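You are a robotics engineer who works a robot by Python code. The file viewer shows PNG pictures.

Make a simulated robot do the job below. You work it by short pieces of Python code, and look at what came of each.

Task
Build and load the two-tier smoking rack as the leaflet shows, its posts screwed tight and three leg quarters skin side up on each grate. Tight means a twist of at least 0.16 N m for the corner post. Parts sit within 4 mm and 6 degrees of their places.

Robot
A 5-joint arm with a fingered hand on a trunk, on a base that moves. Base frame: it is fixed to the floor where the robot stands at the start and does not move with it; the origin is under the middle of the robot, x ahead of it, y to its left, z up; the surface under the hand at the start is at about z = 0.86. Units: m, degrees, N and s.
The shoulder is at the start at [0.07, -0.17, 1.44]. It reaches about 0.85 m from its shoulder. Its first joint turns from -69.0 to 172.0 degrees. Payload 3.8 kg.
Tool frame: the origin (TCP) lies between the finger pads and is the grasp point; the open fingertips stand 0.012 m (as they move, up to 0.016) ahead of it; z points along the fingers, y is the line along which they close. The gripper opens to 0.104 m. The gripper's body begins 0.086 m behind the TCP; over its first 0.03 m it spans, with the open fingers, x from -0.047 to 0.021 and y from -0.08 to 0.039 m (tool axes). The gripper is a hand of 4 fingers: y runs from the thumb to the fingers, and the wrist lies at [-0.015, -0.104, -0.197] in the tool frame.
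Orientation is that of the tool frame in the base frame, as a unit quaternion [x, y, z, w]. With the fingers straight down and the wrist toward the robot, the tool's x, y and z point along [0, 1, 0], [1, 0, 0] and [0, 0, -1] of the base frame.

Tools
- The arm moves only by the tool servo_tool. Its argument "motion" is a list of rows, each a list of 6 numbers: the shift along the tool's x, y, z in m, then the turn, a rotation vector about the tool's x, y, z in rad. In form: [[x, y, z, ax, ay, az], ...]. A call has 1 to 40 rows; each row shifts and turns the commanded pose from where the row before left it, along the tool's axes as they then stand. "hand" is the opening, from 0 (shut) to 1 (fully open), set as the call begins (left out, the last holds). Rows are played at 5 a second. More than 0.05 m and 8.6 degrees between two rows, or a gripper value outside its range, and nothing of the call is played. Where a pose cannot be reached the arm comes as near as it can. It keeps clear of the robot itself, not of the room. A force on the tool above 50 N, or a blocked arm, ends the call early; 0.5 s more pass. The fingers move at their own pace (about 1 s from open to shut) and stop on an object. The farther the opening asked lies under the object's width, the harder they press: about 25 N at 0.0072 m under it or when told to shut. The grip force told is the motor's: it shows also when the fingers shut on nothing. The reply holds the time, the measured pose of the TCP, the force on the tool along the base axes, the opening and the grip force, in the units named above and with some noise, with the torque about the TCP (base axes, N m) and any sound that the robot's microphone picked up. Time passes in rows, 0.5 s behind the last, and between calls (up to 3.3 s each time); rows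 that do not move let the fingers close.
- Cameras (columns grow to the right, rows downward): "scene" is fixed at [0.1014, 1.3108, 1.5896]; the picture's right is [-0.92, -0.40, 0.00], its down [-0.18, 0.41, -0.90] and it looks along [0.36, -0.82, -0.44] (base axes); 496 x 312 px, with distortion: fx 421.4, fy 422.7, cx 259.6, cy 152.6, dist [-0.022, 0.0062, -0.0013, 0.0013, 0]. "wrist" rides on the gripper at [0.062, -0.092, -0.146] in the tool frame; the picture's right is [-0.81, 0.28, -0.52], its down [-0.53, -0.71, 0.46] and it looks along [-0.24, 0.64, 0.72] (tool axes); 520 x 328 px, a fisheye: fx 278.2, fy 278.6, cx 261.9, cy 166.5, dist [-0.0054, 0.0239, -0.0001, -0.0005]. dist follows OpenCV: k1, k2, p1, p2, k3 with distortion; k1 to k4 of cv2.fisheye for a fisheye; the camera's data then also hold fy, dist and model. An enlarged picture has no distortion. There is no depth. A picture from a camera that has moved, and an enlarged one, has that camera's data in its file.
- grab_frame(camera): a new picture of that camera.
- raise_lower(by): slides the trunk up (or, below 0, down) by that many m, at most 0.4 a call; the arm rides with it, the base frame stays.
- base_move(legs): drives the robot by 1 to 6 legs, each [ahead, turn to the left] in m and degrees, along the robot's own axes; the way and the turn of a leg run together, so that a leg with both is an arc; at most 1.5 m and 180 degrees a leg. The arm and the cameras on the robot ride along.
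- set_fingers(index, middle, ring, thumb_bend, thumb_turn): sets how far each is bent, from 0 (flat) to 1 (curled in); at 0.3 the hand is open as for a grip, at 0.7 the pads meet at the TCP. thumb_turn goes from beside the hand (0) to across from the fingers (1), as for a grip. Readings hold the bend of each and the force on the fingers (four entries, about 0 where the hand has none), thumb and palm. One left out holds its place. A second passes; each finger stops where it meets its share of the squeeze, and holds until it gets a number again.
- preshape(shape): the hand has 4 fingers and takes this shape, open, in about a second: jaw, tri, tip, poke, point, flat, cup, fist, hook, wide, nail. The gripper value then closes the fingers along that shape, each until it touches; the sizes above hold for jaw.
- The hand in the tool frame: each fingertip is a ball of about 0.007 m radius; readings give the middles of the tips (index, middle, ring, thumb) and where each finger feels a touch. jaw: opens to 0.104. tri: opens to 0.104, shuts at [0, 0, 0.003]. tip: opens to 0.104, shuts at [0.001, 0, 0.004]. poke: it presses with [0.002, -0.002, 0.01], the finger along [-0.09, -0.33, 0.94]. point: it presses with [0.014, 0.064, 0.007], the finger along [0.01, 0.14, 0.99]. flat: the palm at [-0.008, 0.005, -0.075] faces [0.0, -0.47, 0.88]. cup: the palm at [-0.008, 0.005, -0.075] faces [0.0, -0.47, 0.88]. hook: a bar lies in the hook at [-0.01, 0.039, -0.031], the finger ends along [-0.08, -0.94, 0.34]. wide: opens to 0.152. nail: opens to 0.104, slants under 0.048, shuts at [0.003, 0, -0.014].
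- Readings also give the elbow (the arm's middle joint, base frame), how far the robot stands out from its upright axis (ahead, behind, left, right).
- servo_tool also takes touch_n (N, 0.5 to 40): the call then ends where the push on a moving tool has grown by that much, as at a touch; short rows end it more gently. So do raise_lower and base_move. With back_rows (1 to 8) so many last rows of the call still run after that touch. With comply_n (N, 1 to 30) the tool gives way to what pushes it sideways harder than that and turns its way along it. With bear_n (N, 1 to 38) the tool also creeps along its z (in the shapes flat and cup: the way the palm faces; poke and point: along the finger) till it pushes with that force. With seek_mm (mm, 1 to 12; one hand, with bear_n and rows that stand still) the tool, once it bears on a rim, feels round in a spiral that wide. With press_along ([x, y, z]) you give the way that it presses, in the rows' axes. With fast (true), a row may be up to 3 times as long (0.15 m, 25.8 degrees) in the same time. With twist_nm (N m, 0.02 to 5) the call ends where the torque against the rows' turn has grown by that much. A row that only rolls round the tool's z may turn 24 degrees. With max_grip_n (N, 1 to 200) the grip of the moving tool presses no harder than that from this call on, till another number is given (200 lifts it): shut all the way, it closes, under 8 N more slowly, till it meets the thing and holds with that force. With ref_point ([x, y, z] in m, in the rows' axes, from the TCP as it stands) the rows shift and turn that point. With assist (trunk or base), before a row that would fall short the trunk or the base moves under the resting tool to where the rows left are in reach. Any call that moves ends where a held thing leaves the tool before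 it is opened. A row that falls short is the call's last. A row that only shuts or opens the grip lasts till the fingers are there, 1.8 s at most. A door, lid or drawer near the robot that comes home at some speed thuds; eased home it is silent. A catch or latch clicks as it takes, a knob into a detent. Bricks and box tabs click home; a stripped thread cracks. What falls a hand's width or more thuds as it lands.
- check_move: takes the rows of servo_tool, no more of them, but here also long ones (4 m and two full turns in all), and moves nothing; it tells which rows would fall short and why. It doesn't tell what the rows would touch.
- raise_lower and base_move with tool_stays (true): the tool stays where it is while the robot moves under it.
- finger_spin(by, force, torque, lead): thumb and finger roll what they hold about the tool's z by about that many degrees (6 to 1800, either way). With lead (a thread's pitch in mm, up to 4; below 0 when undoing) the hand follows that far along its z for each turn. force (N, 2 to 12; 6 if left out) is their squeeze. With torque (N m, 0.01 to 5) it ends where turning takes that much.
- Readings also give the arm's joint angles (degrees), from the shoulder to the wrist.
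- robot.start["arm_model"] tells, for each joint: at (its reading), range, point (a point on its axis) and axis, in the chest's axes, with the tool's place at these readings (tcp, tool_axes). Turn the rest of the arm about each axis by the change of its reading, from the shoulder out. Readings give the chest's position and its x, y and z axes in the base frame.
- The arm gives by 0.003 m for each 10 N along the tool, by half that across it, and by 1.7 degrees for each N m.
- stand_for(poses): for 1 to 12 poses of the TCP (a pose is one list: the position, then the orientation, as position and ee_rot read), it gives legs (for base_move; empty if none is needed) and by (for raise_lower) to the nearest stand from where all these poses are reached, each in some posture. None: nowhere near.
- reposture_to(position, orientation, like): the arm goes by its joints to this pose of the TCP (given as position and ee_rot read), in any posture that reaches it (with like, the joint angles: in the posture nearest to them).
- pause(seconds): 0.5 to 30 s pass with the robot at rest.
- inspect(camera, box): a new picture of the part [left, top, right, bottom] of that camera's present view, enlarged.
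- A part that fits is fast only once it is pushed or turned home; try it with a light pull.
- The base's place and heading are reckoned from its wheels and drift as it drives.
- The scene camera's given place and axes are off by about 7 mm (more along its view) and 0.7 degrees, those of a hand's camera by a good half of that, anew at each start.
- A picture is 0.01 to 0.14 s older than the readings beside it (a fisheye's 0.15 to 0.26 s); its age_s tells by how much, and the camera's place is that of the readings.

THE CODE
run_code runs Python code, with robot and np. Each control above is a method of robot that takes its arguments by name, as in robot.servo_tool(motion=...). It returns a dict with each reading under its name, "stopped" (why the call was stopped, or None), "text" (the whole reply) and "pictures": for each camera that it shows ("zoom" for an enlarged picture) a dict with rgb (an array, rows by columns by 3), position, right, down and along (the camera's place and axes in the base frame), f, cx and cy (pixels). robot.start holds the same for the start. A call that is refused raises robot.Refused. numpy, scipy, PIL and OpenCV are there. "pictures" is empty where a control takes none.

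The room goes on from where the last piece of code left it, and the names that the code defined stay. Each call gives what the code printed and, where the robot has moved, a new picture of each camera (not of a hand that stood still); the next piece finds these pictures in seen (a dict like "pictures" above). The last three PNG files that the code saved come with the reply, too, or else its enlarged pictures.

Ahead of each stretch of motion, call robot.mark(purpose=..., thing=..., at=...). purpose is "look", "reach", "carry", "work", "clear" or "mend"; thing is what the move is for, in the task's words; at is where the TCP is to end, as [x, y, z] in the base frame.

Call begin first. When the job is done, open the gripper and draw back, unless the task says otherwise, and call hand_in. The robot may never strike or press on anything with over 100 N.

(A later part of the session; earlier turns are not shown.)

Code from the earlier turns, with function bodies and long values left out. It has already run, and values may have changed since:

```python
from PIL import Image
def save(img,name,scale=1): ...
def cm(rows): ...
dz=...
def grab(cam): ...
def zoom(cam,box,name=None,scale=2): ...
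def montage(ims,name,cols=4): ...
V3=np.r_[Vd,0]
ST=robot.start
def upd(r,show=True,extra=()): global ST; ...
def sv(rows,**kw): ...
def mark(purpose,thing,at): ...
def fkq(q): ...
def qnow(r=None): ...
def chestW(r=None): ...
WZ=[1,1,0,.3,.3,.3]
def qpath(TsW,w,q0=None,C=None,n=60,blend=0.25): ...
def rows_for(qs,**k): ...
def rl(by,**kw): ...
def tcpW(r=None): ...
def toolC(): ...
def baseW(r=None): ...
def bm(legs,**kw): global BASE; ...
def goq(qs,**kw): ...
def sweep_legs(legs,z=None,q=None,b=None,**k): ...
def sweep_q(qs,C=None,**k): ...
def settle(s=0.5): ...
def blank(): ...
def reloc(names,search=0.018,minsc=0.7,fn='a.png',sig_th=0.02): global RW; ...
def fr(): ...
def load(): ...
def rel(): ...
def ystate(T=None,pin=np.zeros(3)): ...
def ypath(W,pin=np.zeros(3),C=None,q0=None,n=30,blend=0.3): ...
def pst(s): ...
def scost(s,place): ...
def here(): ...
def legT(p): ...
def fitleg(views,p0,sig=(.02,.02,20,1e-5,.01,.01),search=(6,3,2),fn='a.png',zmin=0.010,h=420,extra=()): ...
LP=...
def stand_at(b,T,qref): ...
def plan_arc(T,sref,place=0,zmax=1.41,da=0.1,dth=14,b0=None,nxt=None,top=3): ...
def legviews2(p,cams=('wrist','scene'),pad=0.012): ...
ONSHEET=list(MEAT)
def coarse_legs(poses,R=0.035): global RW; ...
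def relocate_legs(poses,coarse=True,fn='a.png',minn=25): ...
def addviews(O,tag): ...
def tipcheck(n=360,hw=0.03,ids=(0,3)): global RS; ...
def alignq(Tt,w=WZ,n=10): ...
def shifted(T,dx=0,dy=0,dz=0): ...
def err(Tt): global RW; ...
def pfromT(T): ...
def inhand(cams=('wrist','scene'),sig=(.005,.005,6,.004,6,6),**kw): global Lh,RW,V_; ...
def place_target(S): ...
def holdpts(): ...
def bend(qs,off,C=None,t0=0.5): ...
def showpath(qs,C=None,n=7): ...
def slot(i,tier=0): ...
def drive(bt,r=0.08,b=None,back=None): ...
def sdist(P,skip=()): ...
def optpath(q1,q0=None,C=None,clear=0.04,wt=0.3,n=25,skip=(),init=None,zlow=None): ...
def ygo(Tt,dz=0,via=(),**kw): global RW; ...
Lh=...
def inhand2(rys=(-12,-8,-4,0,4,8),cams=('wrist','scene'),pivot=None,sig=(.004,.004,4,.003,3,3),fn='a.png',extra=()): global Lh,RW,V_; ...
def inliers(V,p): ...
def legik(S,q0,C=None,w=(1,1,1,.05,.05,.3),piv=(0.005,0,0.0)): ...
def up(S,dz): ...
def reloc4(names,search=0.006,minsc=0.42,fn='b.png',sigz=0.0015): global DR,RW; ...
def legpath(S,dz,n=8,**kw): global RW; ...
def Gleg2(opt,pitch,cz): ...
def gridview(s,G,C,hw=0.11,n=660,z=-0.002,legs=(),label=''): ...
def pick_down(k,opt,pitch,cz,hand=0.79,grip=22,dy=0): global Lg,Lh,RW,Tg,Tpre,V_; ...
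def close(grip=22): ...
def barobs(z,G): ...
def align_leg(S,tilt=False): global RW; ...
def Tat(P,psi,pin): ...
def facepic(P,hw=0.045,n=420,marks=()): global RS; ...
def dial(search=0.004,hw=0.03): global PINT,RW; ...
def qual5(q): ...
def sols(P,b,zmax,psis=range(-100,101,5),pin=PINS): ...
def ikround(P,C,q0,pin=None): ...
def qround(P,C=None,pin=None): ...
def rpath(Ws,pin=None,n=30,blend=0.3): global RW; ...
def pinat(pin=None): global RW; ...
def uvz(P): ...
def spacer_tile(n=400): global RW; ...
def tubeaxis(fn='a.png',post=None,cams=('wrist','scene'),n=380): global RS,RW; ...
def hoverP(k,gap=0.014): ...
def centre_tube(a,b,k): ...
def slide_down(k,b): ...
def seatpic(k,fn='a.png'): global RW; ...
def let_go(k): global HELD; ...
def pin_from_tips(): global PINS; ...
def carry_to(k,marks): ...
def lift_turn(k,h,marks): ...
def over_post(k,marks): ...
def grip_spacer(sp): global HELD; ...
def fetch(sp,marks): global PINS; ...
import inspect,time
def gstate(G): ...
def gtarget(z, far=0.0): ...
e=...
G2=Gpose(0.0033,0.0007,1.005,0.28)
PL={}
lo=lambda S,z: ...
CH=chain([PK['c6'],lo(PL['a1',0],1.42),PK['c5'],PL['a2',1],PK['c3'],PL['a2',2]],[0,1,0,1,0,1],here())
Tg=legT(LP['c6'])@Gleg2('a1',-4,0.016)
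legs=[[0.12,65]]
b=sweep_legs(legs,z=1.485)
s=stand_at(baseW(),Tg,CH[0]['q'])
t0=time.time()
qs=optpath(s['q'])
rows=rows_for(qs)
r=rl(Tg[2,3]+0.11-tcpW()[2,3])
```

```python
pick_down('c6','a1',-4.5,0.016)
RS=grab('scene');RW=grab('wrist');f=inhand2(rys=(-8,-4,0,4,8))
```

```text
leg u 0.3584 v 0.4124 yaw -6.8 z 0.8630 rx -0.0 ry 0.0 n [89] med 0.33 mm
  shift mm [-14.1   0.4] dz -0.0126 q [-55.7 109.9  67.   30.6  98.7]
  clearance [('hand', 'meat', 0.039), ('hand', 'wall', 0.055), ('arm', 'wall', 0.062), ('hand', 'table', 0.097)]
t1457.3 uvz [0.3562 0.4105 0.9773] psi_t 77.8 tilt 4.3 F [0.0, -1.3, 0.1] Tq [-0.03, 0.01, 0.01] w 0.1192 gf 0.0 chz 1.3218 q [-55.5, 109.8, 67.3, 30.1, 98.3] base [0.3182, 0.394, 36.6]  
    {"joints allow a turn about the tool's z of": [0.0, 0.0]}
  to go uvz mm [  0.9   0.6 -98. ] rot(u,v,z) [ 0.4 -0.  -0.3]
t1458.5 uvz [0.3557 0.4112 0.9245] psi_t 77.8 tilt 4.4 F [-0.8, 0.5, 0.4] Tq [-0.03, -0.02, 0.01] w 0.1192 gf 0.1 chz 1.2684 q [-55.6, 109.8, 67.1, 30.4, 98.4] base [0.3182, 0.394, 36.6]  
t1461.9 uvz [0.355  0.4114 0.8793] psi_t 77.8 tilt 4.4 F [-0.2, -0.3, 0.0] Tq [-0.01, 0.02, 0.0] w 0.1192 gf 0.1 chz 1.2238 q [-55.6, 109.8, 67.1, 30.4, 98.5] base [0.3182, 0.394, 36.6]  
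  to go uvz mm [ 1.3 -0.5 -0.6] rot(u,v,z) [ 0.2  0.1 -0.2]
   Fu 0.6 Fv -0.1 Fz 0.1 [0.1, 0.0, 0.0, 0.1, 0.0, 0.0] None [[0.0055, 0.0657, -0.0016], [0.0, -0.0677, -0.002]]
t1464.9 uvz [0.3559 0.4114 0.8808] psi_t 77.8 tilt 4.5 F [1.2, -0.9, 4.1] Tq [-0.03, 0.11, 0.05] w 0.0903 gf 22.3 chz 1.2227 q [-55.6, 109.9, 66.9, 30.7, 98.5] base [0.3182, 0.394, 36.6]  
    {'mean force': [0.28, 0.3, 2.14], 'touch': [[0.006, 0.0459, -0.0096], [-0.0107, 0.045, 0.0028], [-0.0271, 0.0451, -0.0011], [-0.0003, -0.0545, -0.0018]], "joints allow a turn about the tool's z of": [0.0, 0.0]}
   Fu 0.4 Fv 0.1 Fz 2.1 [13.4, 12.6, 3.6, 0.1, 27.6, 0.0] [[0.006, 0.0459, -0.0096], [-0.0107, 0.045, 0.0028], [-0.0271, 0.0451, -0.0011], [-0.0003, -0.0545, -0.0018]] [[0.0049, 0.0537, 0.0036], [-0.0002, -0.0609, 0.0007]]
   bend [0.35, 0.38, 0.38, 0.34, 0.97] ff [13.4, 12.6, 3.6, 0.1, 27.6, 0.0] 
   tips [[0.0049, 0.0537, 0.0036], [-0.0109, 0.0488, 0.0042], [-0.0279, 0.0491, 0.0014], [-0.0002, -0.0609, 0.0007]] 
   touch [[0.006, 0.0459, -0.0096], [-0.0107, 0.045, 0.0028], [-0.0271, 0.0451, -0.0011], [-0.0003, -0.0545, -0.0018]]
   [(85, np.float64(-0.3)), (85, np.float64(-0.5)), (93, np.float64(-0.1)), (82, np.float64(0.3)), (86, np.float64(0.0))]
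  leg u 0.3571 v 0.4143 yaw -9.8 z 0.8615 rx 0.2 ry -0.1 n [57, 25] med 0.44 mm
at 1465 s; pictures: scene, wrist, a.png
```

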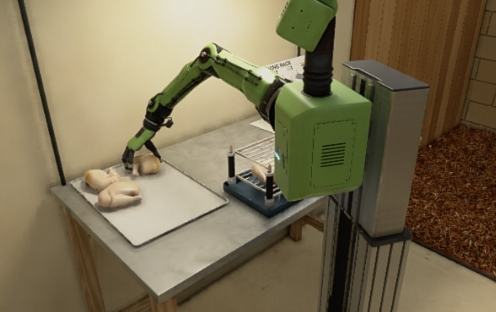

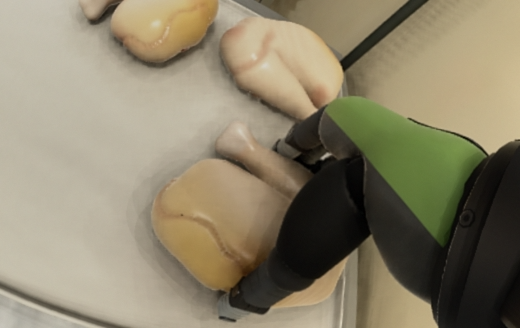

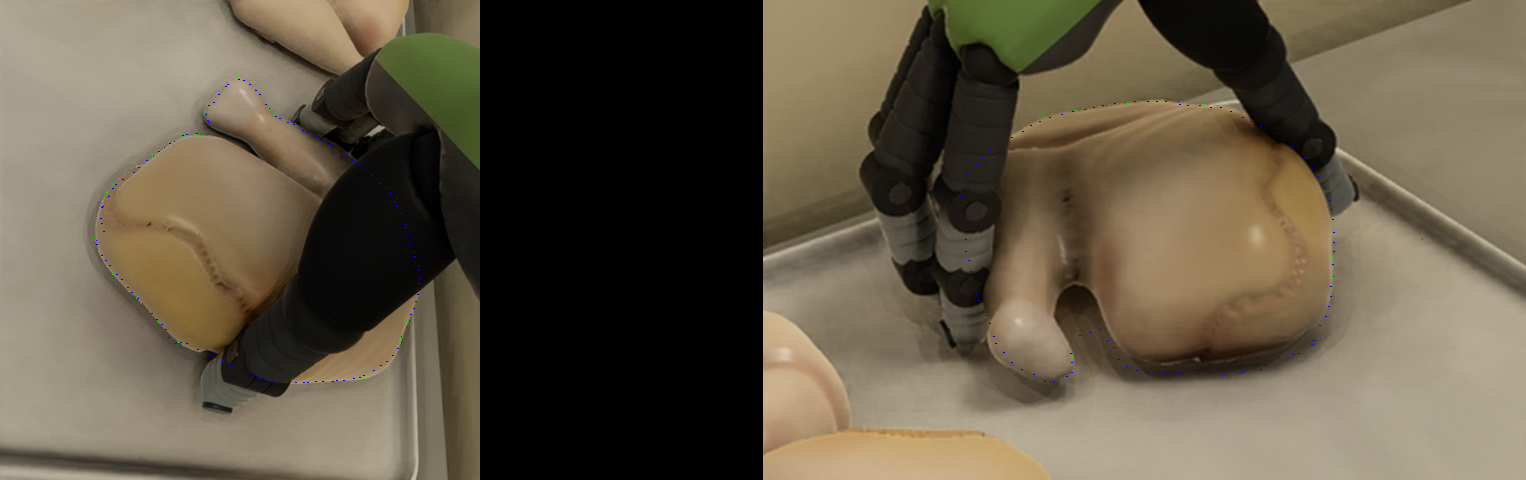

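```python
mark('carry','leg quarter',(slot(0,1)@np.linalg.inv(Lh))[:3,3])
rl(0.003);rel()
r=rl(0.05);print(r['stopped']);settle();load();fr()
f=inhand2(rys=(-8,-4,0,4,8))
```

```text
t1465.5 uvz [0.3557 0.4115 0.881 ] psi_t 77.7 tilt 4.5 F [1.3, 1.8, -0.3] Tq [0.04, 0.09, -0.01] w 0.0902 gf 22.1 chz 1.2239 q [-55.6, 109.9, 67.0, 30.7, 98.6] base [0.3182, 0.394, 36.6]  
    {'touch': [[0.0055, 0.0464, -0.0098], [-0.0113, 0.045, 0.0032], [-0.0267, 0.0449, -0.0022], [0.0008, -0.0548, -0.0007]]}
   Fu 2.2 Fv 0.3 Fz -0.3 [13.6, 13.3, 3.7, 0.0, 27.5, 0.0] [[0.0055, 0.0464, -0.0098], [-0.0113, 0.045, 0.0032], [-0.0267, 0.0449, -0.0022], [0.0008, -0.0548, -0.0007]] [[0.0049, 0.0537, 0.0036], [-0.0001, -0.06, 0.0014]]
t1466.8 uvz [0.356  0.4118 0.9309] psi_t 77.8 tilt 4.4 F [-0.7, 0.7, -3.6] Tq [0.06, 0.02, 0.01] w 0.0971 gf 21.5 chz 1.275 q [-55.5, 109.7, 67.0, 30.6, 98.4] base [0.3182, 0.394, 36.6]  
    {'touch': [[0.0059, 0.0464, -0.0075], [-0.0105, 0.0448, 0.003], [-0.0272, 0.0446, -0.0013], [0.0, -0.0552, -0.0007]]}
None
   Fz -4.64 Fu 0.12 Fv 0.36  load at u -11.5 v 1.2 mm  Tz -0.01 [12.5, 12.8, 3.8, 0.1, 27.0, 0.0]
   bend [0.36, 0.38, 0.38, 0.34, 0.98] ff [12.5, 12.8, 3.8, 0.1, 27.0, 0.0] 
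   tips [[0.006, 0.0507, 0.0048], [-0.0109, 0.0488, 0.0042], [-0.028, 0.0486, 0.0003], [0.0009, -0.0616, 0.0011]] 
   touch [[0.0056, 0.0465, -0.0072], [-0.0115, 0.0439, 0.0027], [-0.0273, 0.0446, -0.0006], [0.0004, -0.0556, -0.0013]]
   [(79, np.float64(-0.9)), (71, np.float64(-2.7)), (79, np.float64(-1.3)), (76, np.float64(-1.2)), (80, np.float64(-0.7))]
  leg u 0.3561 v 0.4153 yaw -10.0 z 0.9111 rx 2.5 ry -1.0 n [52, 27] med 0.45 mm
at 1467 s; pictures: scene, wrist, a.png
```

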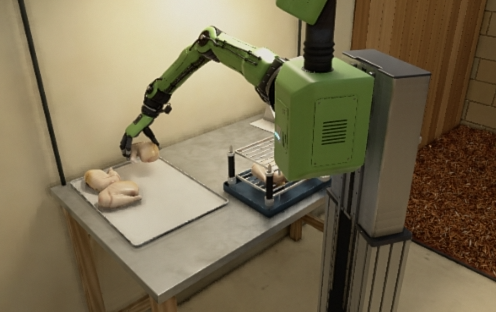

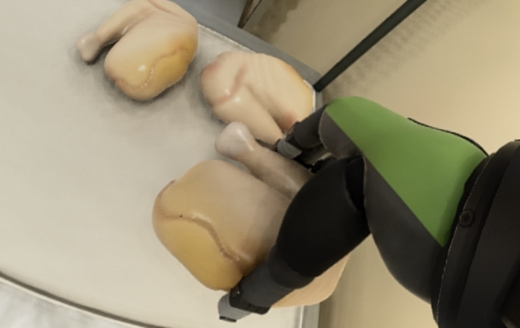

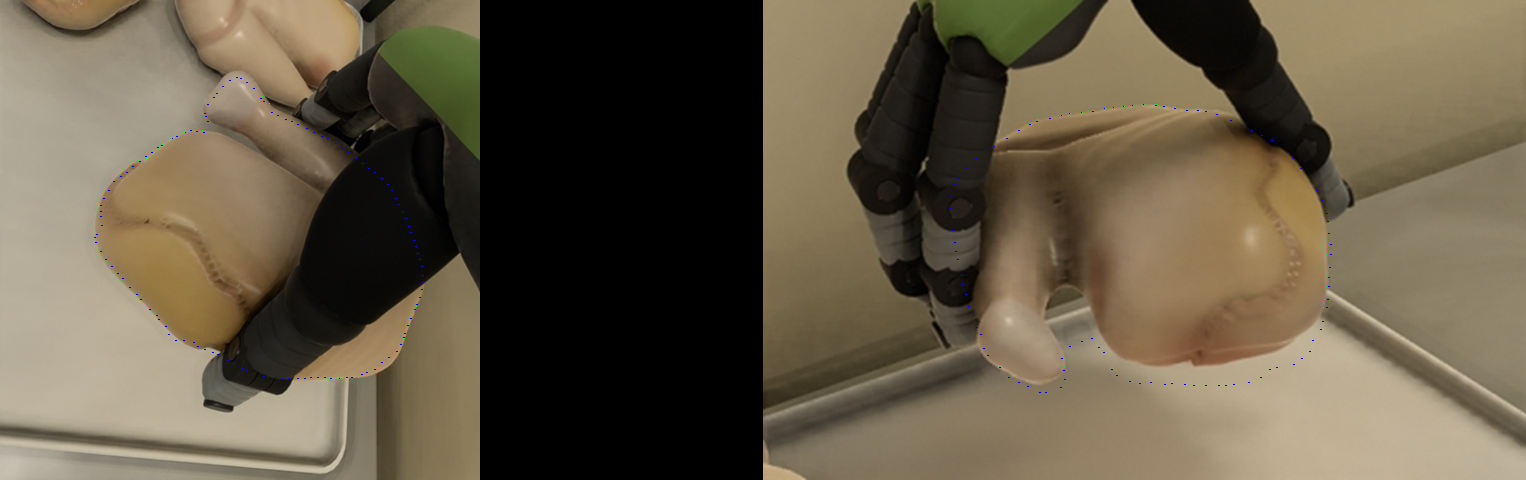

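```python
V_=legviews2(f,('wrist',),pad=0.016)
f2=fitleg(V_,np.r_[0.357,0.4145,-9.8,0.9131,0.7,0],sig=(.004,.004,4,.0007,0.7,0.7),search=(3,2),fn='a.png',h=480)
Lh=np.linalg.inv(toolC())@legT(f2);HELD=holdpts();print(np.round(Lh,4))
S=slot(0,1);S[:3,3]+=0.0004*V3;Tp=align_leg(S);print(ystate(Tp))
for ref in (CH[1],[s for s in sorted(PL['a1',0],key=lambda s:scost(s,1)) if s['h']==50][0],[s for s in sorted(PL['a1',0],key=lambda s:scost(s,1)) if s['h']==60][0]):
    print(pst(ref));O=plan_arc(Tp,ref,place=1,zmax=1.42,nxt=CH[2],top=4)
```

```text
leg u 0.3561 v 0.4145 yaw -9.0 z 0.9131 rx 0.7 ry -0.0 n [51] med 0.43 mm
[[-0.0535 -0.9985  0.0118 -0.0032]
 [-0.9957  0.0525 -0.0766  0.0034]
 [ 0.0758 -0.0159 -0.997   0.0194]
 [ 0.      0.      0.      1.    ]]
[ 0.1252 -0.0032  1.0226 87.381  -4.3566]
base(0.083,-0.455) h40 z1.372 q[-51, 121, 127, -10, 84] p[0.37, -0.26, -0.35] clr0.158 dq/cm 4.1 dz 1.2 room 7.0cm
   [[-0.289, -10.246]] base(-0.040,-0.455) h54 z1.365 q[-50, 124, 126, -15, 97] p[0.4, -0.27, -0.34] clr0.162 dq/cm 4.2 dz 1.1 room 7.4cm cost 1.00
   [[-0.239, -10.246]] base(0.003,-0.430) h54 z1.402 q[-54, 113, 130, -21, 85] p[0.35, -0.27, -0.38] clr0.162 dq/cm 4.4 dz 1.0 room 5.6cm cost 1.05
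   [[-0.214, -13.046]] base(0.028,-0.421) h51 z1.402 q[-55, 112, 132, -22, 82] p[0.34, -0.26, -0.38] clr0.162 dq/cm 4.5 dz 1.0 room 4.9cm cost 1.05
   [[-0.189, -15.846]] base(0.051,-0.412) h48 z1.403 q[-55, 112, 133, -22, 79] p[0.33, -0.26, -0.38] clr0.162 dq/cm 4.6 dz 1.1 room 4.1cm cost 1.06
base(0.048,-0.566) h50 z1.400 q[-54, 114, 103, 7, 85] p[0.42, -0.38, -0.38] clr0.158 dq/cm 2.9 dz 0.9 room 12.2cm
   [[-0.275, -5.846]] base(-0.033,-0.439) h58 z1.403 q[-54, 113, 127, -21, 89] p[0.36, -0.29, -0.38] clr0.162 dq/cm 4.2 dz 0.9 room 6.8cm cost 0.96
   [[-0.275, -8.646]] base(-0.030,-0.445) h55 z1.387 q[-52, 119, 127, -19, 92] p[0.38, -0.28, -0.36] clr0.162 dq/cm 4.2 dz 1.0 room 6.9cm cost 0.97
   [[-0.3, -3.046]] base(-0.058,-0.445) h61 z1.403 q[-54, 114, 125, -20, 92] p[0.37, -0.3, -0.38] clr0.162 dq/cm 4.1 dz 0.9 room 7.7cm cost 0.97
   [[-0.3, -5.846]] base(-0.055,-0.451) h58 z1.387 q[-52, 119, 125, -18, 95] p[0.39, -0.29, -0.36] clr0.162 dq/cm 4.1 dz 1.0 room 7.8cm cost 0.98
base(-0.052,-0.560) h60 z1.399 q[-53, 114, 103, 2, 93] p[0.43, -0.39, -0.38] clr0.158 dq/cm 2.9 dz 0.8 room 14.8cm
   [[-0.273, -7.046]] base(-0.030,-0.441) h57 z1.398 q[-53, 115, 128, -20, 90] p[0.37, -0.28, -0.37] clr0.162 dq/cm 4.2 dz 1.0 room 6.8cm cost 0.96
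   [[-0.298, -4.246]] base(-0.055,-0.446) h59 z1.398 q[-53, 116, 126, -20, 93] p[0.38, -0.29, -0.37] clr0.162 dq/cm 4.1 dz 0.9 room 7.7cm cost 0.97
   [[-0.248, -7.046]] base(-0.008,-0.428) h57 z1.414 q[-55, 109, 129, -22, 84] p[0.34, -0.29, -0.39] clr0.162 dq/cm 4.3 dz 1.0 room 6.0cm cost 0.97
   [[-0.273, -9.846]] base(-0.026,-0.446) h54 z1.380 q[-51, 120, 128, -18, 93] p[0.38, -0.27, -0.36] clr0.162 dq/cm 4.3 dz 1.0 room 6.8cm cost 0.97
at 1467 s; pictures: a.png
```

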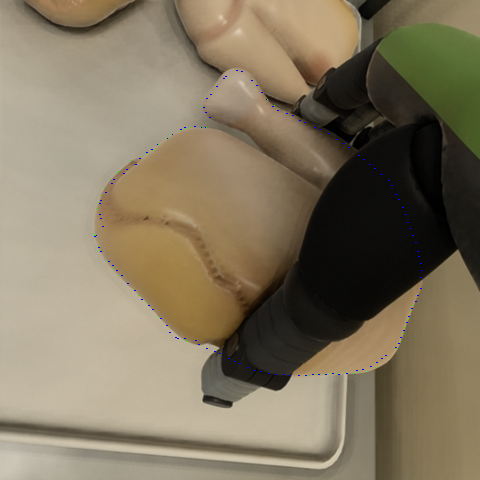

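```python
ONSHEET.remove('c6');legs=[[-0.29,-8]];zc=1.455
b=sweep_legs(legs,z=zc);s=stand_at(b,Tp,O[0]['q']);print(pst(s))
rl(zc-ST['chest position'][2]);r=bm(legs);print(r['stopped']);settle()
s=stand_at(baseW(),Tp,s['q']);print(pst(s))
M=chestW()@fkq(s['q']);qs=ypath([ystate(M)],n=30);print(np.round(qs[-1]-s['q'],2));showpath(qs,n=5);c=sweep_q(qs);rows=rows_for(qs,step=0.025);print(len(rows),cm(rows))
rel();blank()
```

```text
legs [[-0.29, -8.0]] -> uv [-0.043  -0.4508] head_t 56.2 base/column clear [0.136  0.0669]
  clearance [('held', 'wall', 0.047), ('hand', 'wall', 0.055), ('arm', 'wall', 0.061), ('hand', 'leaflet', 0.146)]
base(-0.043,-0.451) h56 z1.380 q[-51, 121, 126, -17, 95] p[0.39, -0.28, -0.36] clr0.162 dq/cm 4.2 dz 1.0 room 7.4cm
t1469.9 uvz [0.3541 0.4111 1.1103] psi_t 77.9 tilt 4.5 F [0.7, -0.2, -4.3] Tq [0.01, 0.02, -0.02] w 0.0974 gf 21.9 chz 1.4552 q [-55.6, 109.6, 67.2, 30.3, 98.3] base [0.3182, 0.394, 36.6]  
    {'touch': [[0.0067, 0.0457, -0.0046], [-0.0115, 0.0428, 0.0035], [-0.0269, 0.044, -0.0001], [-0.0002, -0.0526, -0.0017]]}
t1472.5 uvz [0.0042 0.2836 1.11  ] psi_t 69.6 tilt 4.5 F [-0.3, 0.4, -3.6] Tq [0.0, -0.05, 0.02] w 0.0975 gf 21.5 chz 1.4559 q [-55.5, 109.7, 67.2, 30.4, 98.4] base [0.0806, 0.2401, 28.0]  
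    {'touch': [[0.0061, 0.0456, -0.0048], [-0.011, 0.044, 0.004], [-0.0275, 0.0424, -0.0001], [0.001, -0.0535, -0.0018]]}
uv [-0.0389 -0.4483] head_t 56.1
None
base(-0.040,-0.448) h56 z1.382 q[-52, 120, 127, -18, 94] p[0.39, -0.28, -0.36] clr0.162 dq/cm 4.2 dz 1.0 room 7.2cm
[ 0.26 -1.78 -6.6  14.44  4.31]
    [ 0.004  0.283  1.112 69.593 -4.378] tilt 4 [-56. 110.  67.  30.  98.]
    [ 0.033  0.214  1.108 73.888 -4.372] tilt 13 [-54. 109.  74.  36. 102.]
    [ 0.062  0.145  1.105 78.182 -4.366] tilt 21 [-53. 109.  84.  36. 104.]
    [ 0.092  0.075  1.101 82.477 -4.359] tilt 24 [-52. 111.  96.  28. 104.]
    [ 0.125 -0.004  1.097 87.385 -4.352] tilt 11 [-51. 118. 120.  -3.  99.]
  clearance [('hand', 'PFL', 0.046), ('held', 'rack', 0.053), ('hand', 'rack', 0.061), ('hand', 'SFL', 0.074)]
15 every row is in reach
fingertips at the last pose, as now bent (base frame): [[0.57, 0.225, 1.089], [0.583, 0.214, 1.087], [0.598, 0.205, 1.088], [0.519, 0.128, 1.1]]
   Fu 0.1 Fv -0.3 Fz -4.0 [9.8, 11.4, 3.2, 0.0, 22.7, 0.0] [[0.006, 0.0466, -0.0057], [-0.0107, 0.0428, 0.0037], [-0.026, 0.0429, -0.0003], [0.0008, -0.0531, -0.0015]] [[0.0063, 0.0514, 0.0046], [0.0006, -0.0592, 0.0022]]
at 1473 s; pictures: scene, wrist, z.png
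```

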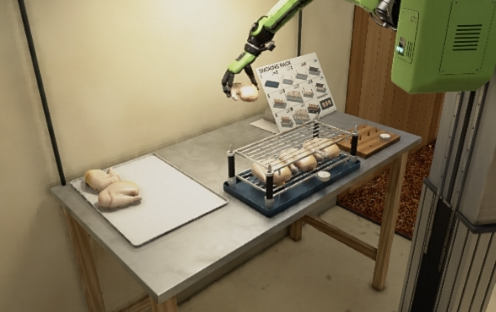

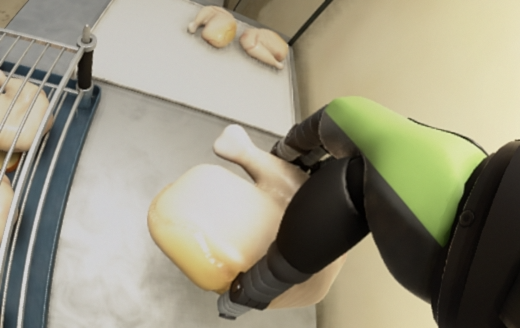

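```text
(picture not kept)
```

```python
qs=qpath([M],WZ,n=30);print(np.round(qs[-1]-s['q'],2));showpath(qs,n=7);c=sweep_q(qs);rows=rows_for(qs,step=0.025);print(len(rows),cm(rows));blank()
```

```text
[-0.  0.  0. -0.  0.]
    [ 0.004  0.283  1.112 69.593 -4.378] tilt 4 [-56. 110.  67.  30.  98.]
    [ 0.02   0.243  1.084 72.047 -4.376] tilt 4 [-55. 109.  77.  22.  95.]
    [ 0.041  0.194  1.064 75.115 -4.373] tilt 4 [-55. 108.  87.  13.  93.]
    [ 0.062  0.145  1.055 78.182 -4.369] tilt 4 [-55. 109.  98.   5.  91.]
    [ 0.083  0.095  1.058 81.25  -4.364] tilt 4 [-55. 111. 107.  -3.  90.]
    [ 0.104  0.046  1.071 84.317 -4.359] tilt 4 [-54. 114. 117. -11.  91.]
    [ 0.125 -0.004  1.097 87.385 -4.352] tilt 4 [-52. 120. 127. -18.  94.]
  clearance [('held', 'rack', 0.03), ('hand', 'rack', 0.034), ('hand', 'PFL', 0.04), ('held', 'leg0', 0.06)]
15 every row is in reach
fingertips at the last pose, as now bent (base frame): [[0.57, 0.225, 1.088], [0.584, 0.214, 1.088], [0.598, 0.205, 1.092], [0.519, 0.128, 1.1]]
at 1473 s; pictures: scene, wrist, z.png
```

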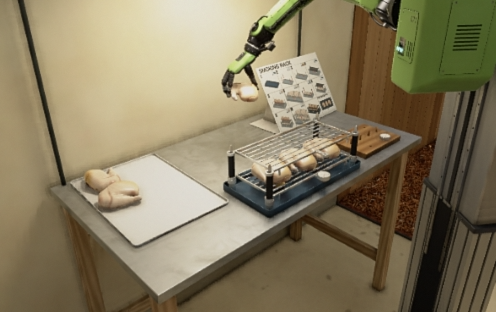

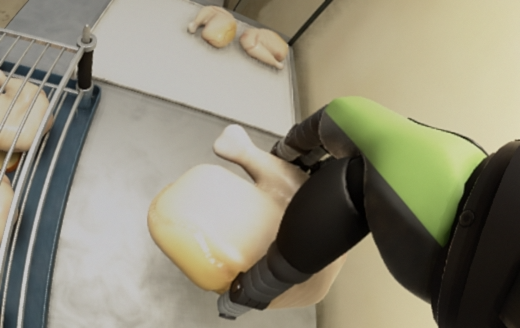

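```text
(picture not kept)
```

```python
o=reloc(['c2FL'],fn='b.png');ims=tipcheck();im=gridview(zoom('wrist',[0,0,200,328]),G2,(0.12,0.04),hw=0.11,n=500) if False else None
montage(ims+[Image.open('b.png')],'a.png')
```

```text
using []
at 1473 s; pictures: b.png, a.png
```

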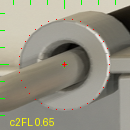

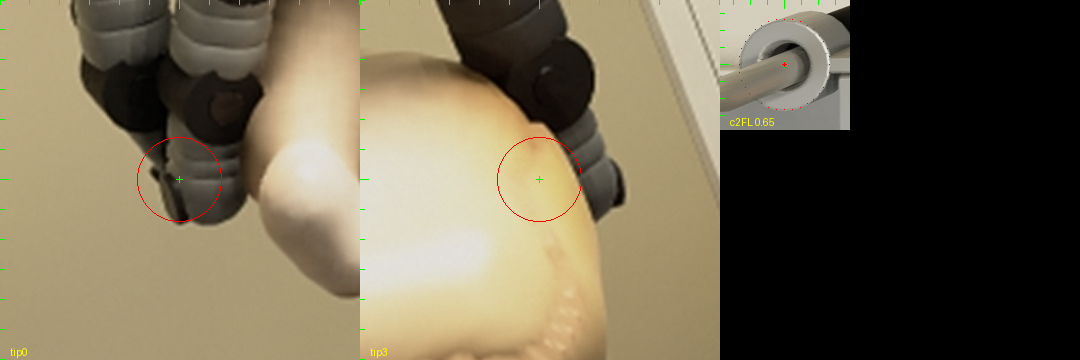

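```python
o=reloc(['c2FL'],fn=None,minsc=0.6)
s=stand_at(baseW(),Tp,s['q']);M=chestW()@fkq(s['q']);qs=qpath([M],WZ,n=30);c=sweep_q(qs);assert c>0.025
r=goq(qs,step=0.025);print(r['stopped'])
r=rl(Tp[2,3]+0.035-tcpW()[2,3]);settle();rel()
o=reloc(['c2FL','c2NL','Tab2','thL'],fn='a.png',minsc=0.6,search=0.012)
```

```text
using ['c2FL']
reloc shift mm [-3.5 -1. ] deg 0.00 res mm [0. 0.]
  clearance [('held', 'rack', 0.032), ('hand', 'rack', 0.035), ('hand', 'PFL', 0.042), ('held', 'leg1', 0.062)]
t1476.4 uvz [ 0.1246 -0.0044  1.0991] psi_t 87.4 tilt 4.3 F [0.5, 0.9, -3.6] Tq [0.03, 0.01, 0.0] w 0.0976 gf 22.1 chz 1.4571 q [-51.4, 120.3, 126.5, -17.8, 94.6] base [0.0806, 0.2401, 28.0]  
    {'touch': [[0.0059, 0.0463, -0.0049], [-0.0108, 0.0439, 0.0037], [-0.0265, 0.0438, -0.0002], [0.0002, -0.0534, -0.0034]], "joints allow a turn about the tool's z of": [10.0, -20.0]}
None
t1477.6 uvz [ 0.1258 -0.0023  1.0584] psi_t 87.3 tilt 4.3 F [-0.6, -0.4, -3.4] Tq [0.07, 0.0, 0.03] w 0.0976 gf 22.4 chz 1.4136 q [-51.3, 120.3, 126.4, -17.5, 94.7] base [0.0806, 0.2401, 28.0]  
    {'touch': [[0.0063, 0.0463, -0.0051], [-0.0114, 0.0441, 0.0047], [-0.0263, 0.0446, 0.0002], [0.0, -0.0529, -0.0026]]}
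   Fu 0.0 Fv -0.2 Fz -4.1 [8.5, 11.6, 3.4, 0.0, 21.9, 0.0] [[0.0059, 0.0462, -0.0051], [-0.0108, 0.0447, 0.0045], [-0.0268, 0.0444, -0.0002], [0.0, -0.0532, -0.0033]] [[0.0058, 0.0506, 0.0046], [-0.0003, -0.0594, 0.0015]]
  using ['c2NL', 'Tab2', 'thL']
reloc shift mm [2.7 4.3] deg -0.31 res mm [ 0.5  0.7 -0.1 -0.4 -0.4 -0.3]
at 1478 s; pictures: scene, wrist, a.png
```

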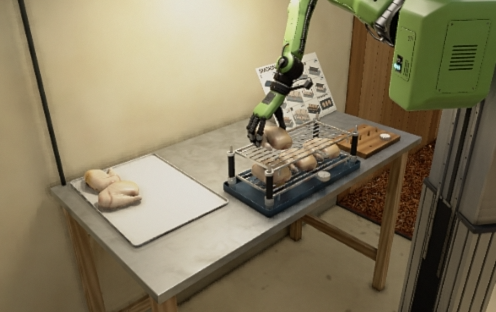

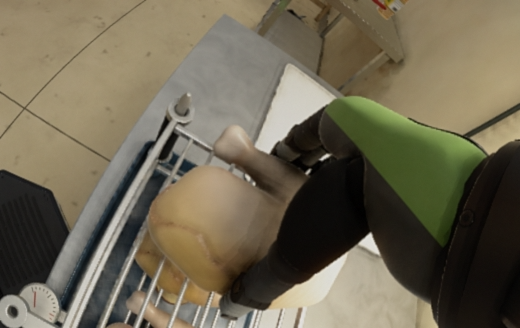

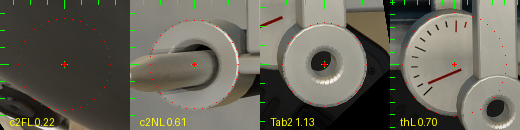

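```python
Lh0=Lh.copy();print(np.round(pfromT(toolC()@Lh),4))
f=inhand2(rys=(-4,0,4,8),sig=(.004,.004,4,.002,2,2));print(np.round(pfromT(S),4))
V_=legviews2(f,('wrist',),pad=0.016)
p0=pfromT(toolC()@Lh0);f2=fitleg(V_,p0,sig=(.004,.004,4,.0015,1.5,1.5),search=(3,2),fn='b.png',h=480)
```

```text
[0.1296 0.0003 0.1003 1.0392 0.7283 0.135 ]
   [(30, np.float64(-2.1)), (39, np.float64(0.3)), (58, np.float64(7.5)), (63, np.float64(8.1))]
  leg u 0.1309 v -0.0007 yaw -1.6 z 1.0298 rx -0.8 ry 8.0 n [40, 21] med 0.40 mm
[0.1269 0.0001 0.45   1.003  0.     0.    ]
  leg u 0.1278 v -0.0010 yaw 0.4 z 1.0384 rx 0.8 ry 0.1 n [40] med 0.48 mm
at 1478 s; pictures: a.png, b.png
```

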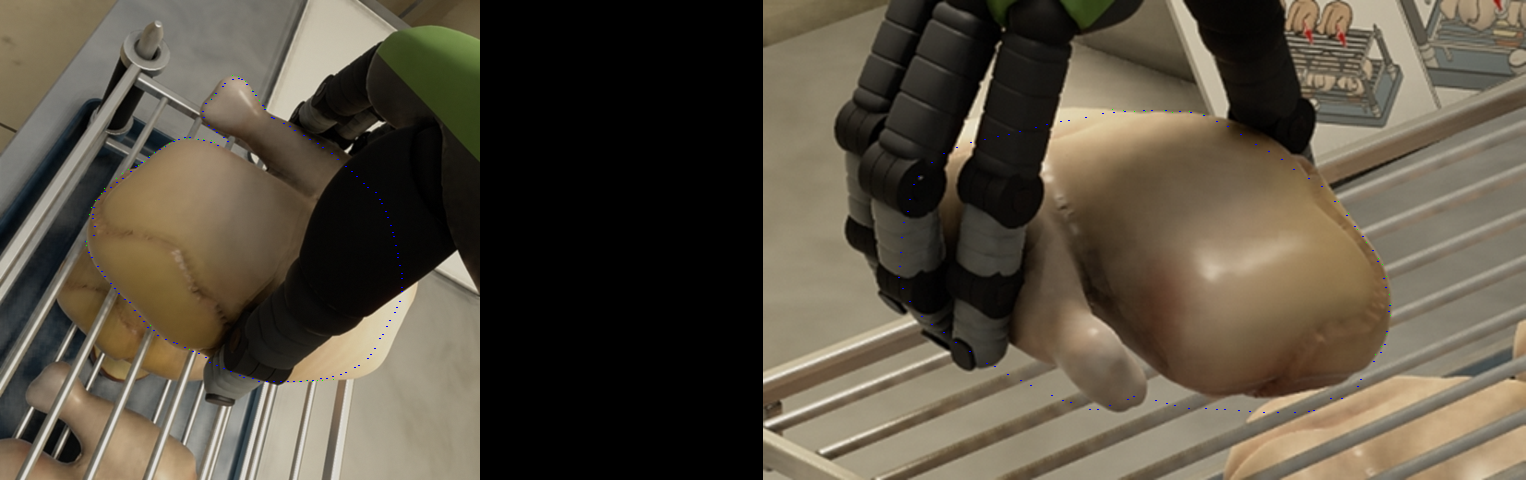

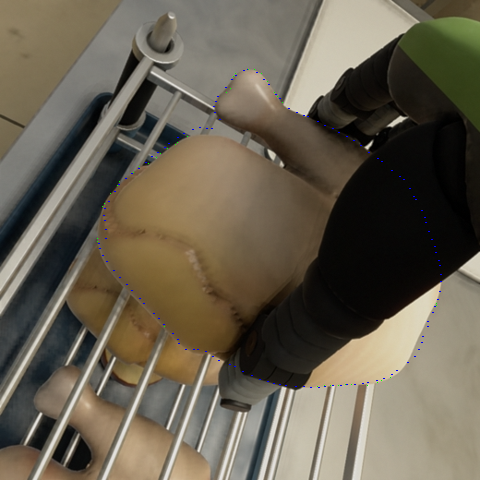

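```python
Lh=Lh0.copy();f=inhand2(rys=(4,6,8,10,12),sig=(.004,.004,4,.003,3,3));fr()
z=V_[1];save(z['rgb'],'b.png',2)
```

```text
[(61, np.float64(8.0)), (61, np.float64(7.3)), (60, np.float64(8.1)), (57, np.float64(9.1)), (63, np.float64(7.9))]
  leg u 0.1309 v -0.0008 yaw -1.5 z 1.0300 rx -0.5 ry 7.8 n [44, 23] med 0.44 mm
   bend [0.36, 0.38, 0.39, 0.3, 0.98] ff [8.5, 11.6, 3.4, 0.0, 21.9, 0.0] 
   tips [[0.0058, 0.0506, 0.0046], [-0.0115, 0.0479, 0.0056], [-0.0277, 0.0484, 0.0008], [-0.0003, -0.0594, 0.0015]] 
   touch [[0.0059, 0.0462, -0.0051], [-0.0108, 0.0447, 0.0045], [-0.0268, 0.0444, -0.0002], [0.0, -0.0532, -0.0033]]
at 1478 s; pictures: a.png, b.png
```

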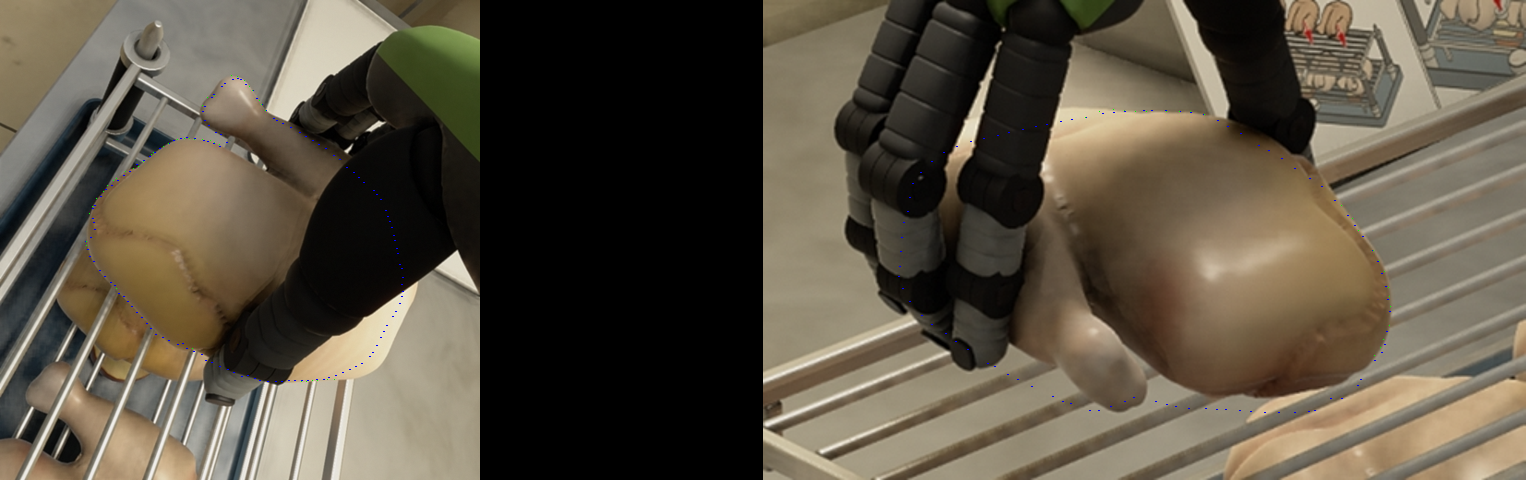

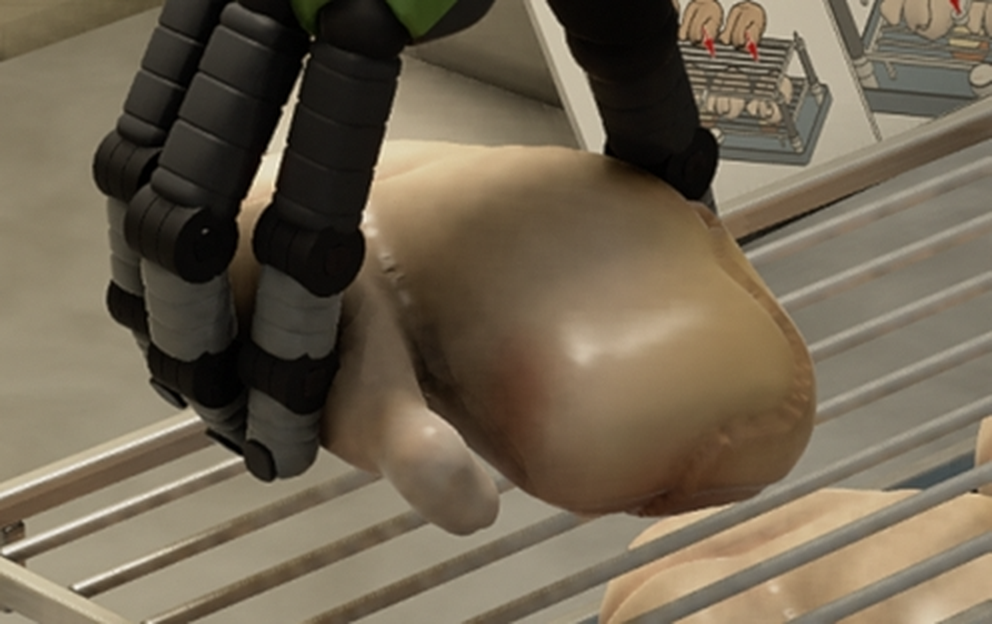

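```python
Tt=align_leg(S,tilt=True);print(ystate(Tt))
qs=alignq(Tt);showpath(qs,n=3);c=sweep_q(qs,skip=('rack',))
dz=(chestW()@fkq(qs[-1]))[2,3]-Tt[2,3];print('height above place after align',dz);assert dz>0.012
r=goq(qs,ang=3.5);print(r['stopped']);e=err(Tt)
r=rl(e[2]+0.011);settle();rel()
o=reloc(['c2NL','Tab2','thL'],fn='b.png',minsc=0.55,search=0.005)
f=inhand2(rys=(-4,0,4),sig=(.004,.004,4,.003,3,3))
```

```text
[  0.1277  -0.0024   1.032   88.9006 -11.9896]
  shift mm [-0.1  0.7] dz -0.0143 q [-56.3 132.3 123.3 -15.9 102.8]
    [ 0.13  -0.001  1.056 86.936 -4.16 ] tilt 4 [-51. 120. 126. -18.  95.]
    [ 0.13  -0.     1.051 87.774 -7.611] tilt 8 [-53. 126. 125. -17.  98.]
    [  0.13   -0.      1.041  88.804 -11.932] tilt 12 [-56. 132. 123. -16. 103.]
  clearance [('hand', 'PFL', 0.034), ('hand', 'SFL', 0.035), ('held', 'leg0', 0.042), ('hand', 'leg0', 0.043)]
height above place after align 0.00941600416458499
Traceback (most recent call last):
  File "code378", line 3, in <module>
    dz=(chestW()@fkq(qs[-1]))[2,3]-Tt[2,3];print('height above place after align',dz);assert dz>0.012
                                                                                             ^^^^^^^^
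AssertionError
at 1478 s; pictures: none, as the robot has not moved
```

```python
r=goq(qs,ang=2.5,touch_n=5);print(r['stopped']);settle();rel();e=err(Tt)
o=reloc(['c2NL','Tab2','thL'],fn='b.png',minsc=0.55,search=0.005)
f=inhand2(rys=(-4,0,4),sig=(.004,.004,4,.003,3,3))
```

```text
t1479.6 uvz [ 0.1284 -0.0015  1.0423] psi_t 89.0 tilt 11.8 F [0.4, 0.5, -4.0] Tq [0.06, -0.01, 0.0] w 0.0976 gf 22.2 chz 1.4136 q [-56.3, 132.2, 123.3, -15.8, 102.5] base [0.0806, 0.2401, 28.0]  
    {'touch': [[0.0062, 0.0463, -0.0047], [-0.011, 0.0436, 0.0042], [-0.0266, 0.0429, -0.0001], [0.0003, -0.0532, -0.0031]], "joints allow a turn about the tool's z of": [0.0, 0.0]}
None
   Fu -0.2 Fv 0.1 Fz -4.2 [8.3, 11.4, 3.5, 0.0, 21.1, 0.0] [[0.0057, 0.0461, -0.0047], [-0.0108, 0.0443, 0.0041], [-0.0269, 0.0432, 0.0005], [-0.0003, -0.0527, -0.0031]] [[0.0062, 0.0506, 0.0054], [-0.0003, -0.0594, 0.0015]]
  to go uvz mm [ -1.2  -1.5 -11. ] rot(u,v,z) [ 0.  -0.1 -0.2]
  using ['c2NL', 'thL']
reloc shift mm [-2.3 -0.7] deg -0.03 res mm [-0.1 -0.1  0.1  0.1]
   [(58, np.float64(0.3)), (63, np.float64(0.4)), (49, np.float64(3.4))]
  leg u 0.1273 v 0.0010 yaw 1.6 z 1.0179 rx 4.5 ry 0.3 n [44, 18] med 0.37 mm
at 1480 s; pictures: scene, wrist, b.png, a.png
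```

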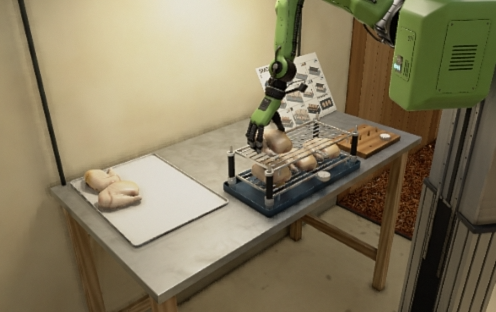

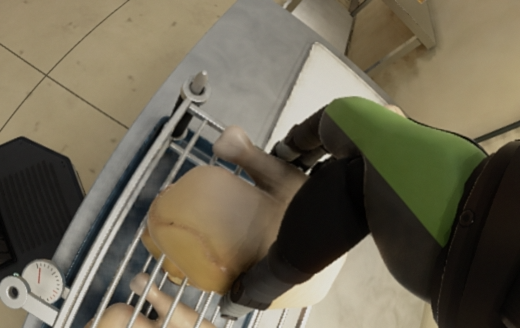

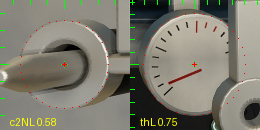

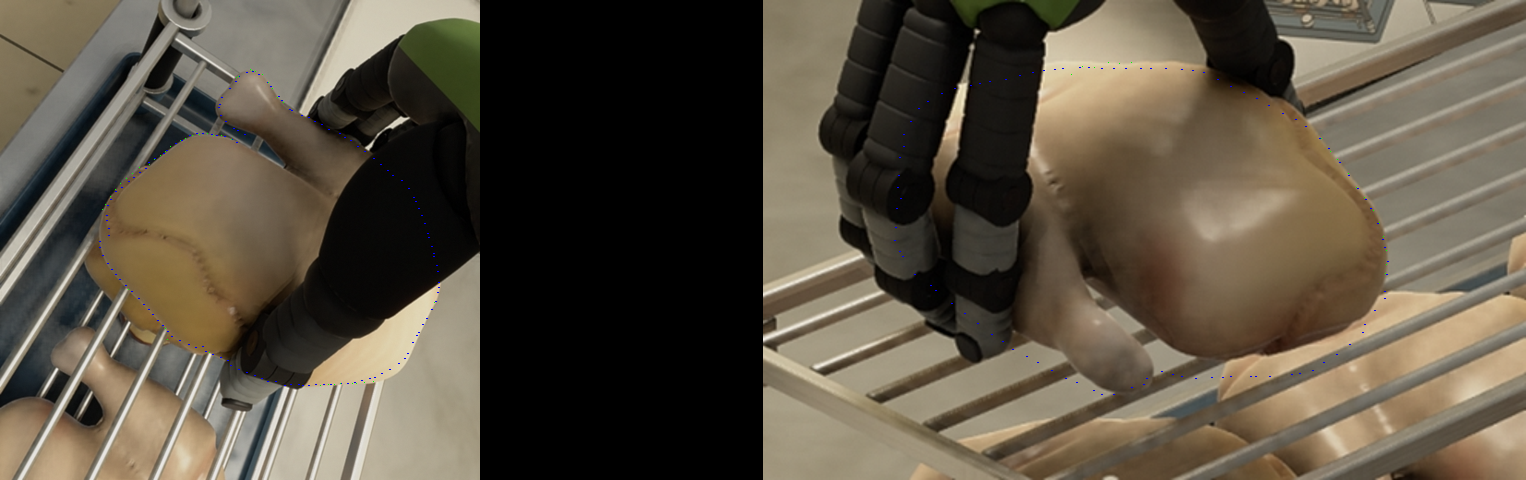

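```python
r=rl(-0.017,touch_n=4.5);print(r['stopped']);settle();load();rel()
o=reloc(['c2NL','Tab2','thL'],fn='b.png',minsc=0.55,search=0.004)
f=inhand2(rys=(-3,0,3),sig=(.004,.004,4,.003,3,3))
```

```text
t1482.1 uvz [ 0.1283 -0.0023  1.0257] psi_t 89.0 tilt 12.0 F [0.4, -0.3, -2.9] Tq [0.08, 0.09, -0.01] w 0.0975 gf 21.9 chz 1.4003 q [-56.3, 132.0, 123.1, -15.4, 102.4] base [0.0806, 0.2401, 28.0] STOP: the force on the tool changed by as much as was asked; the commanded pose is now the measured one
    {'touch': [[0.0055, 0.0466, -0.0052], [-0.0112, 0.0441, 0.0041], [-0.0271, 0.0434, 0.0009], [-0.0002, -0.053, -0.0042]]}
the force on the tool changed by as much as was asked; the commanded pose is now the measured one
   Fz -2.29 Fu 0.02 Fv 0.23  load at u -20.9 v 35.5 mm  Tz -0.03 [7.8, 11.4, 3.1, 0.1, 20.7, 0.1]
   Fu 0.0 Fv 0.2 Fz -2.3 [7.8, 11.4, 3.1, 0.1, 20.7, 0.1] [[0.0056, 0.0445, -0.0042], [-0.0115, 0.0433, 0.004], [-0.0271, 0.0428, 0.001], [-0.0003, -0.0529, -0.0068]] [[0.0053, 0.0512, 0.0056], [-0.0006, -0.0602, 0.0021]]
  using ['c2NL', 'thL']
reloc shift mm [ 0.5 -1.8] deg -0.12 res mm [ 0.2  0.4 -0.2 -0.4]
   [(66, np.float64(3.5)), (58, np.float64(1.9)), (69, np.float64(3.5))]
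  leg u 0.1271 v 0.0009 yaw 0.7 z 1.0036 rx 3.9 ry 3.3 n [48, 21] med 0.51 mm
at 1483 s; pictures: scene, wrist, b.png, a.png
```

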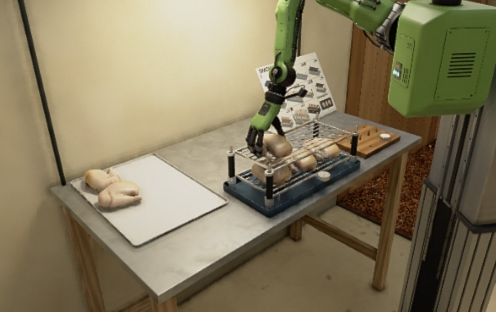

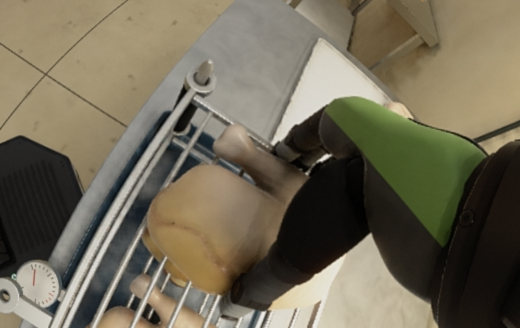

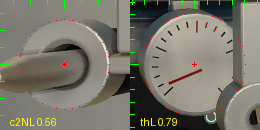

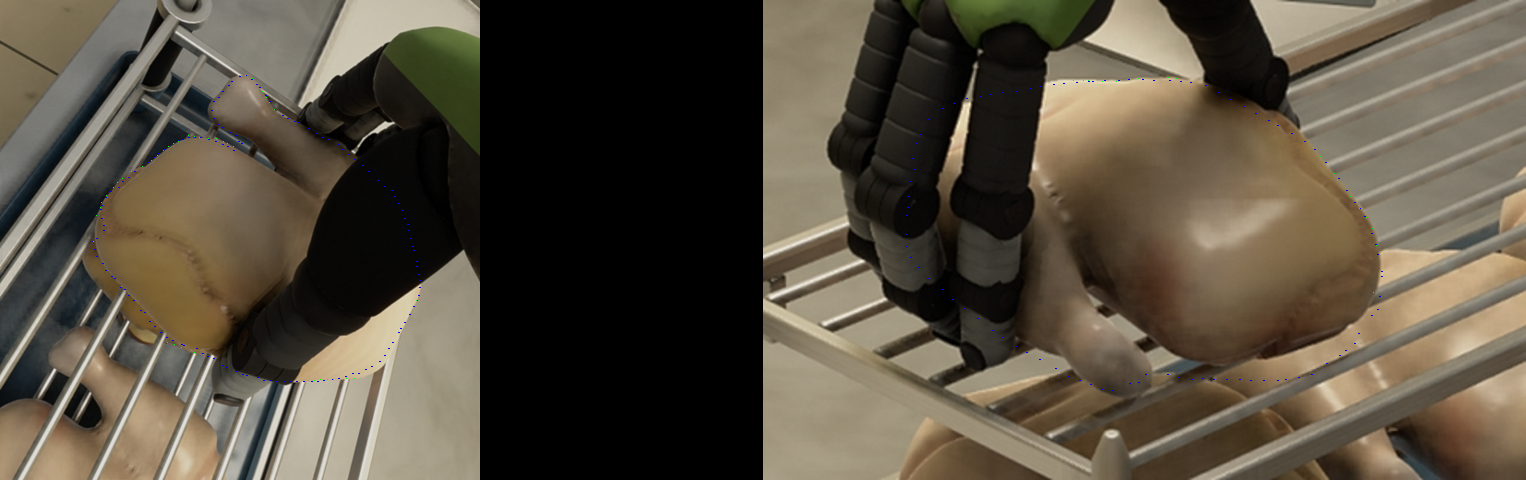

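```python
r=rl(-0.0035,touch_n=4);print(r['stopped']);settle();load();rel()
V_=legviews2(f,('wrist','scene'),pad=0.016);f=fitleg(V_,np.r_[f[:3],1.003,1,1],sig=(.004,.004,4,.002,2,2),search=(4,3,2),fn='a.png',h=480)
```

```text
t1483.5 uvz [ 0.1262 -0.0011  1.0271] psi_t 88.9 tilt 11.9 F [-0.3, -0.8, -2.0] Tq [0.09, 0.08, 0.01] w 0.0948 gf 21.8 chz 1.4008 q [-56.3, 131.9, 123.1, -15.5, 102.2] base [0.0806, 0.2401, 28.0] STOP: the force on the tool changed by as much as was asked; the commanded pose is now the measured one
    {'touch': [[0.0058, 0.0461, -0.0045], [-0.0117, 0.0439, 0.0038], [-0.0276, 0.0435, -0.0004], [-0.0005, -0.0508, -0.0096]]}
the force on the tool changed by as much as was asked; the commanded pose is now the measured one
   Fz -3.10 Fu -0.14 Fv 0.85  load at u -15.6 v 19.0 mm  Tz 0.01 [8.3, 12.2, 3.0, 0.0, 21.5, 0.1]
   Fu -0.1 Fv 0.8 Fz -3.1 [8.3, 12.2, 3.0, 0.0, 21.5, 0.1] [[0.0059, 0.0459, -0.0048], [-0.0106, 0.0437, 0.0039], [-0.0269, 0.0426, 0.0008], [0.0, -0.0511, -0.0107]] [[0.0053, 0.0512, 0.0056], [-0.0013, -0.0592, 0.0028]]
  leg u 0.1269 v 0.0010 yaw 0.3 z 1.0031 rx 3.4 ry 3.9 n [50, 19] med 0.45 mm
at 1484 s; pictures: scene, wrist, a.png
```

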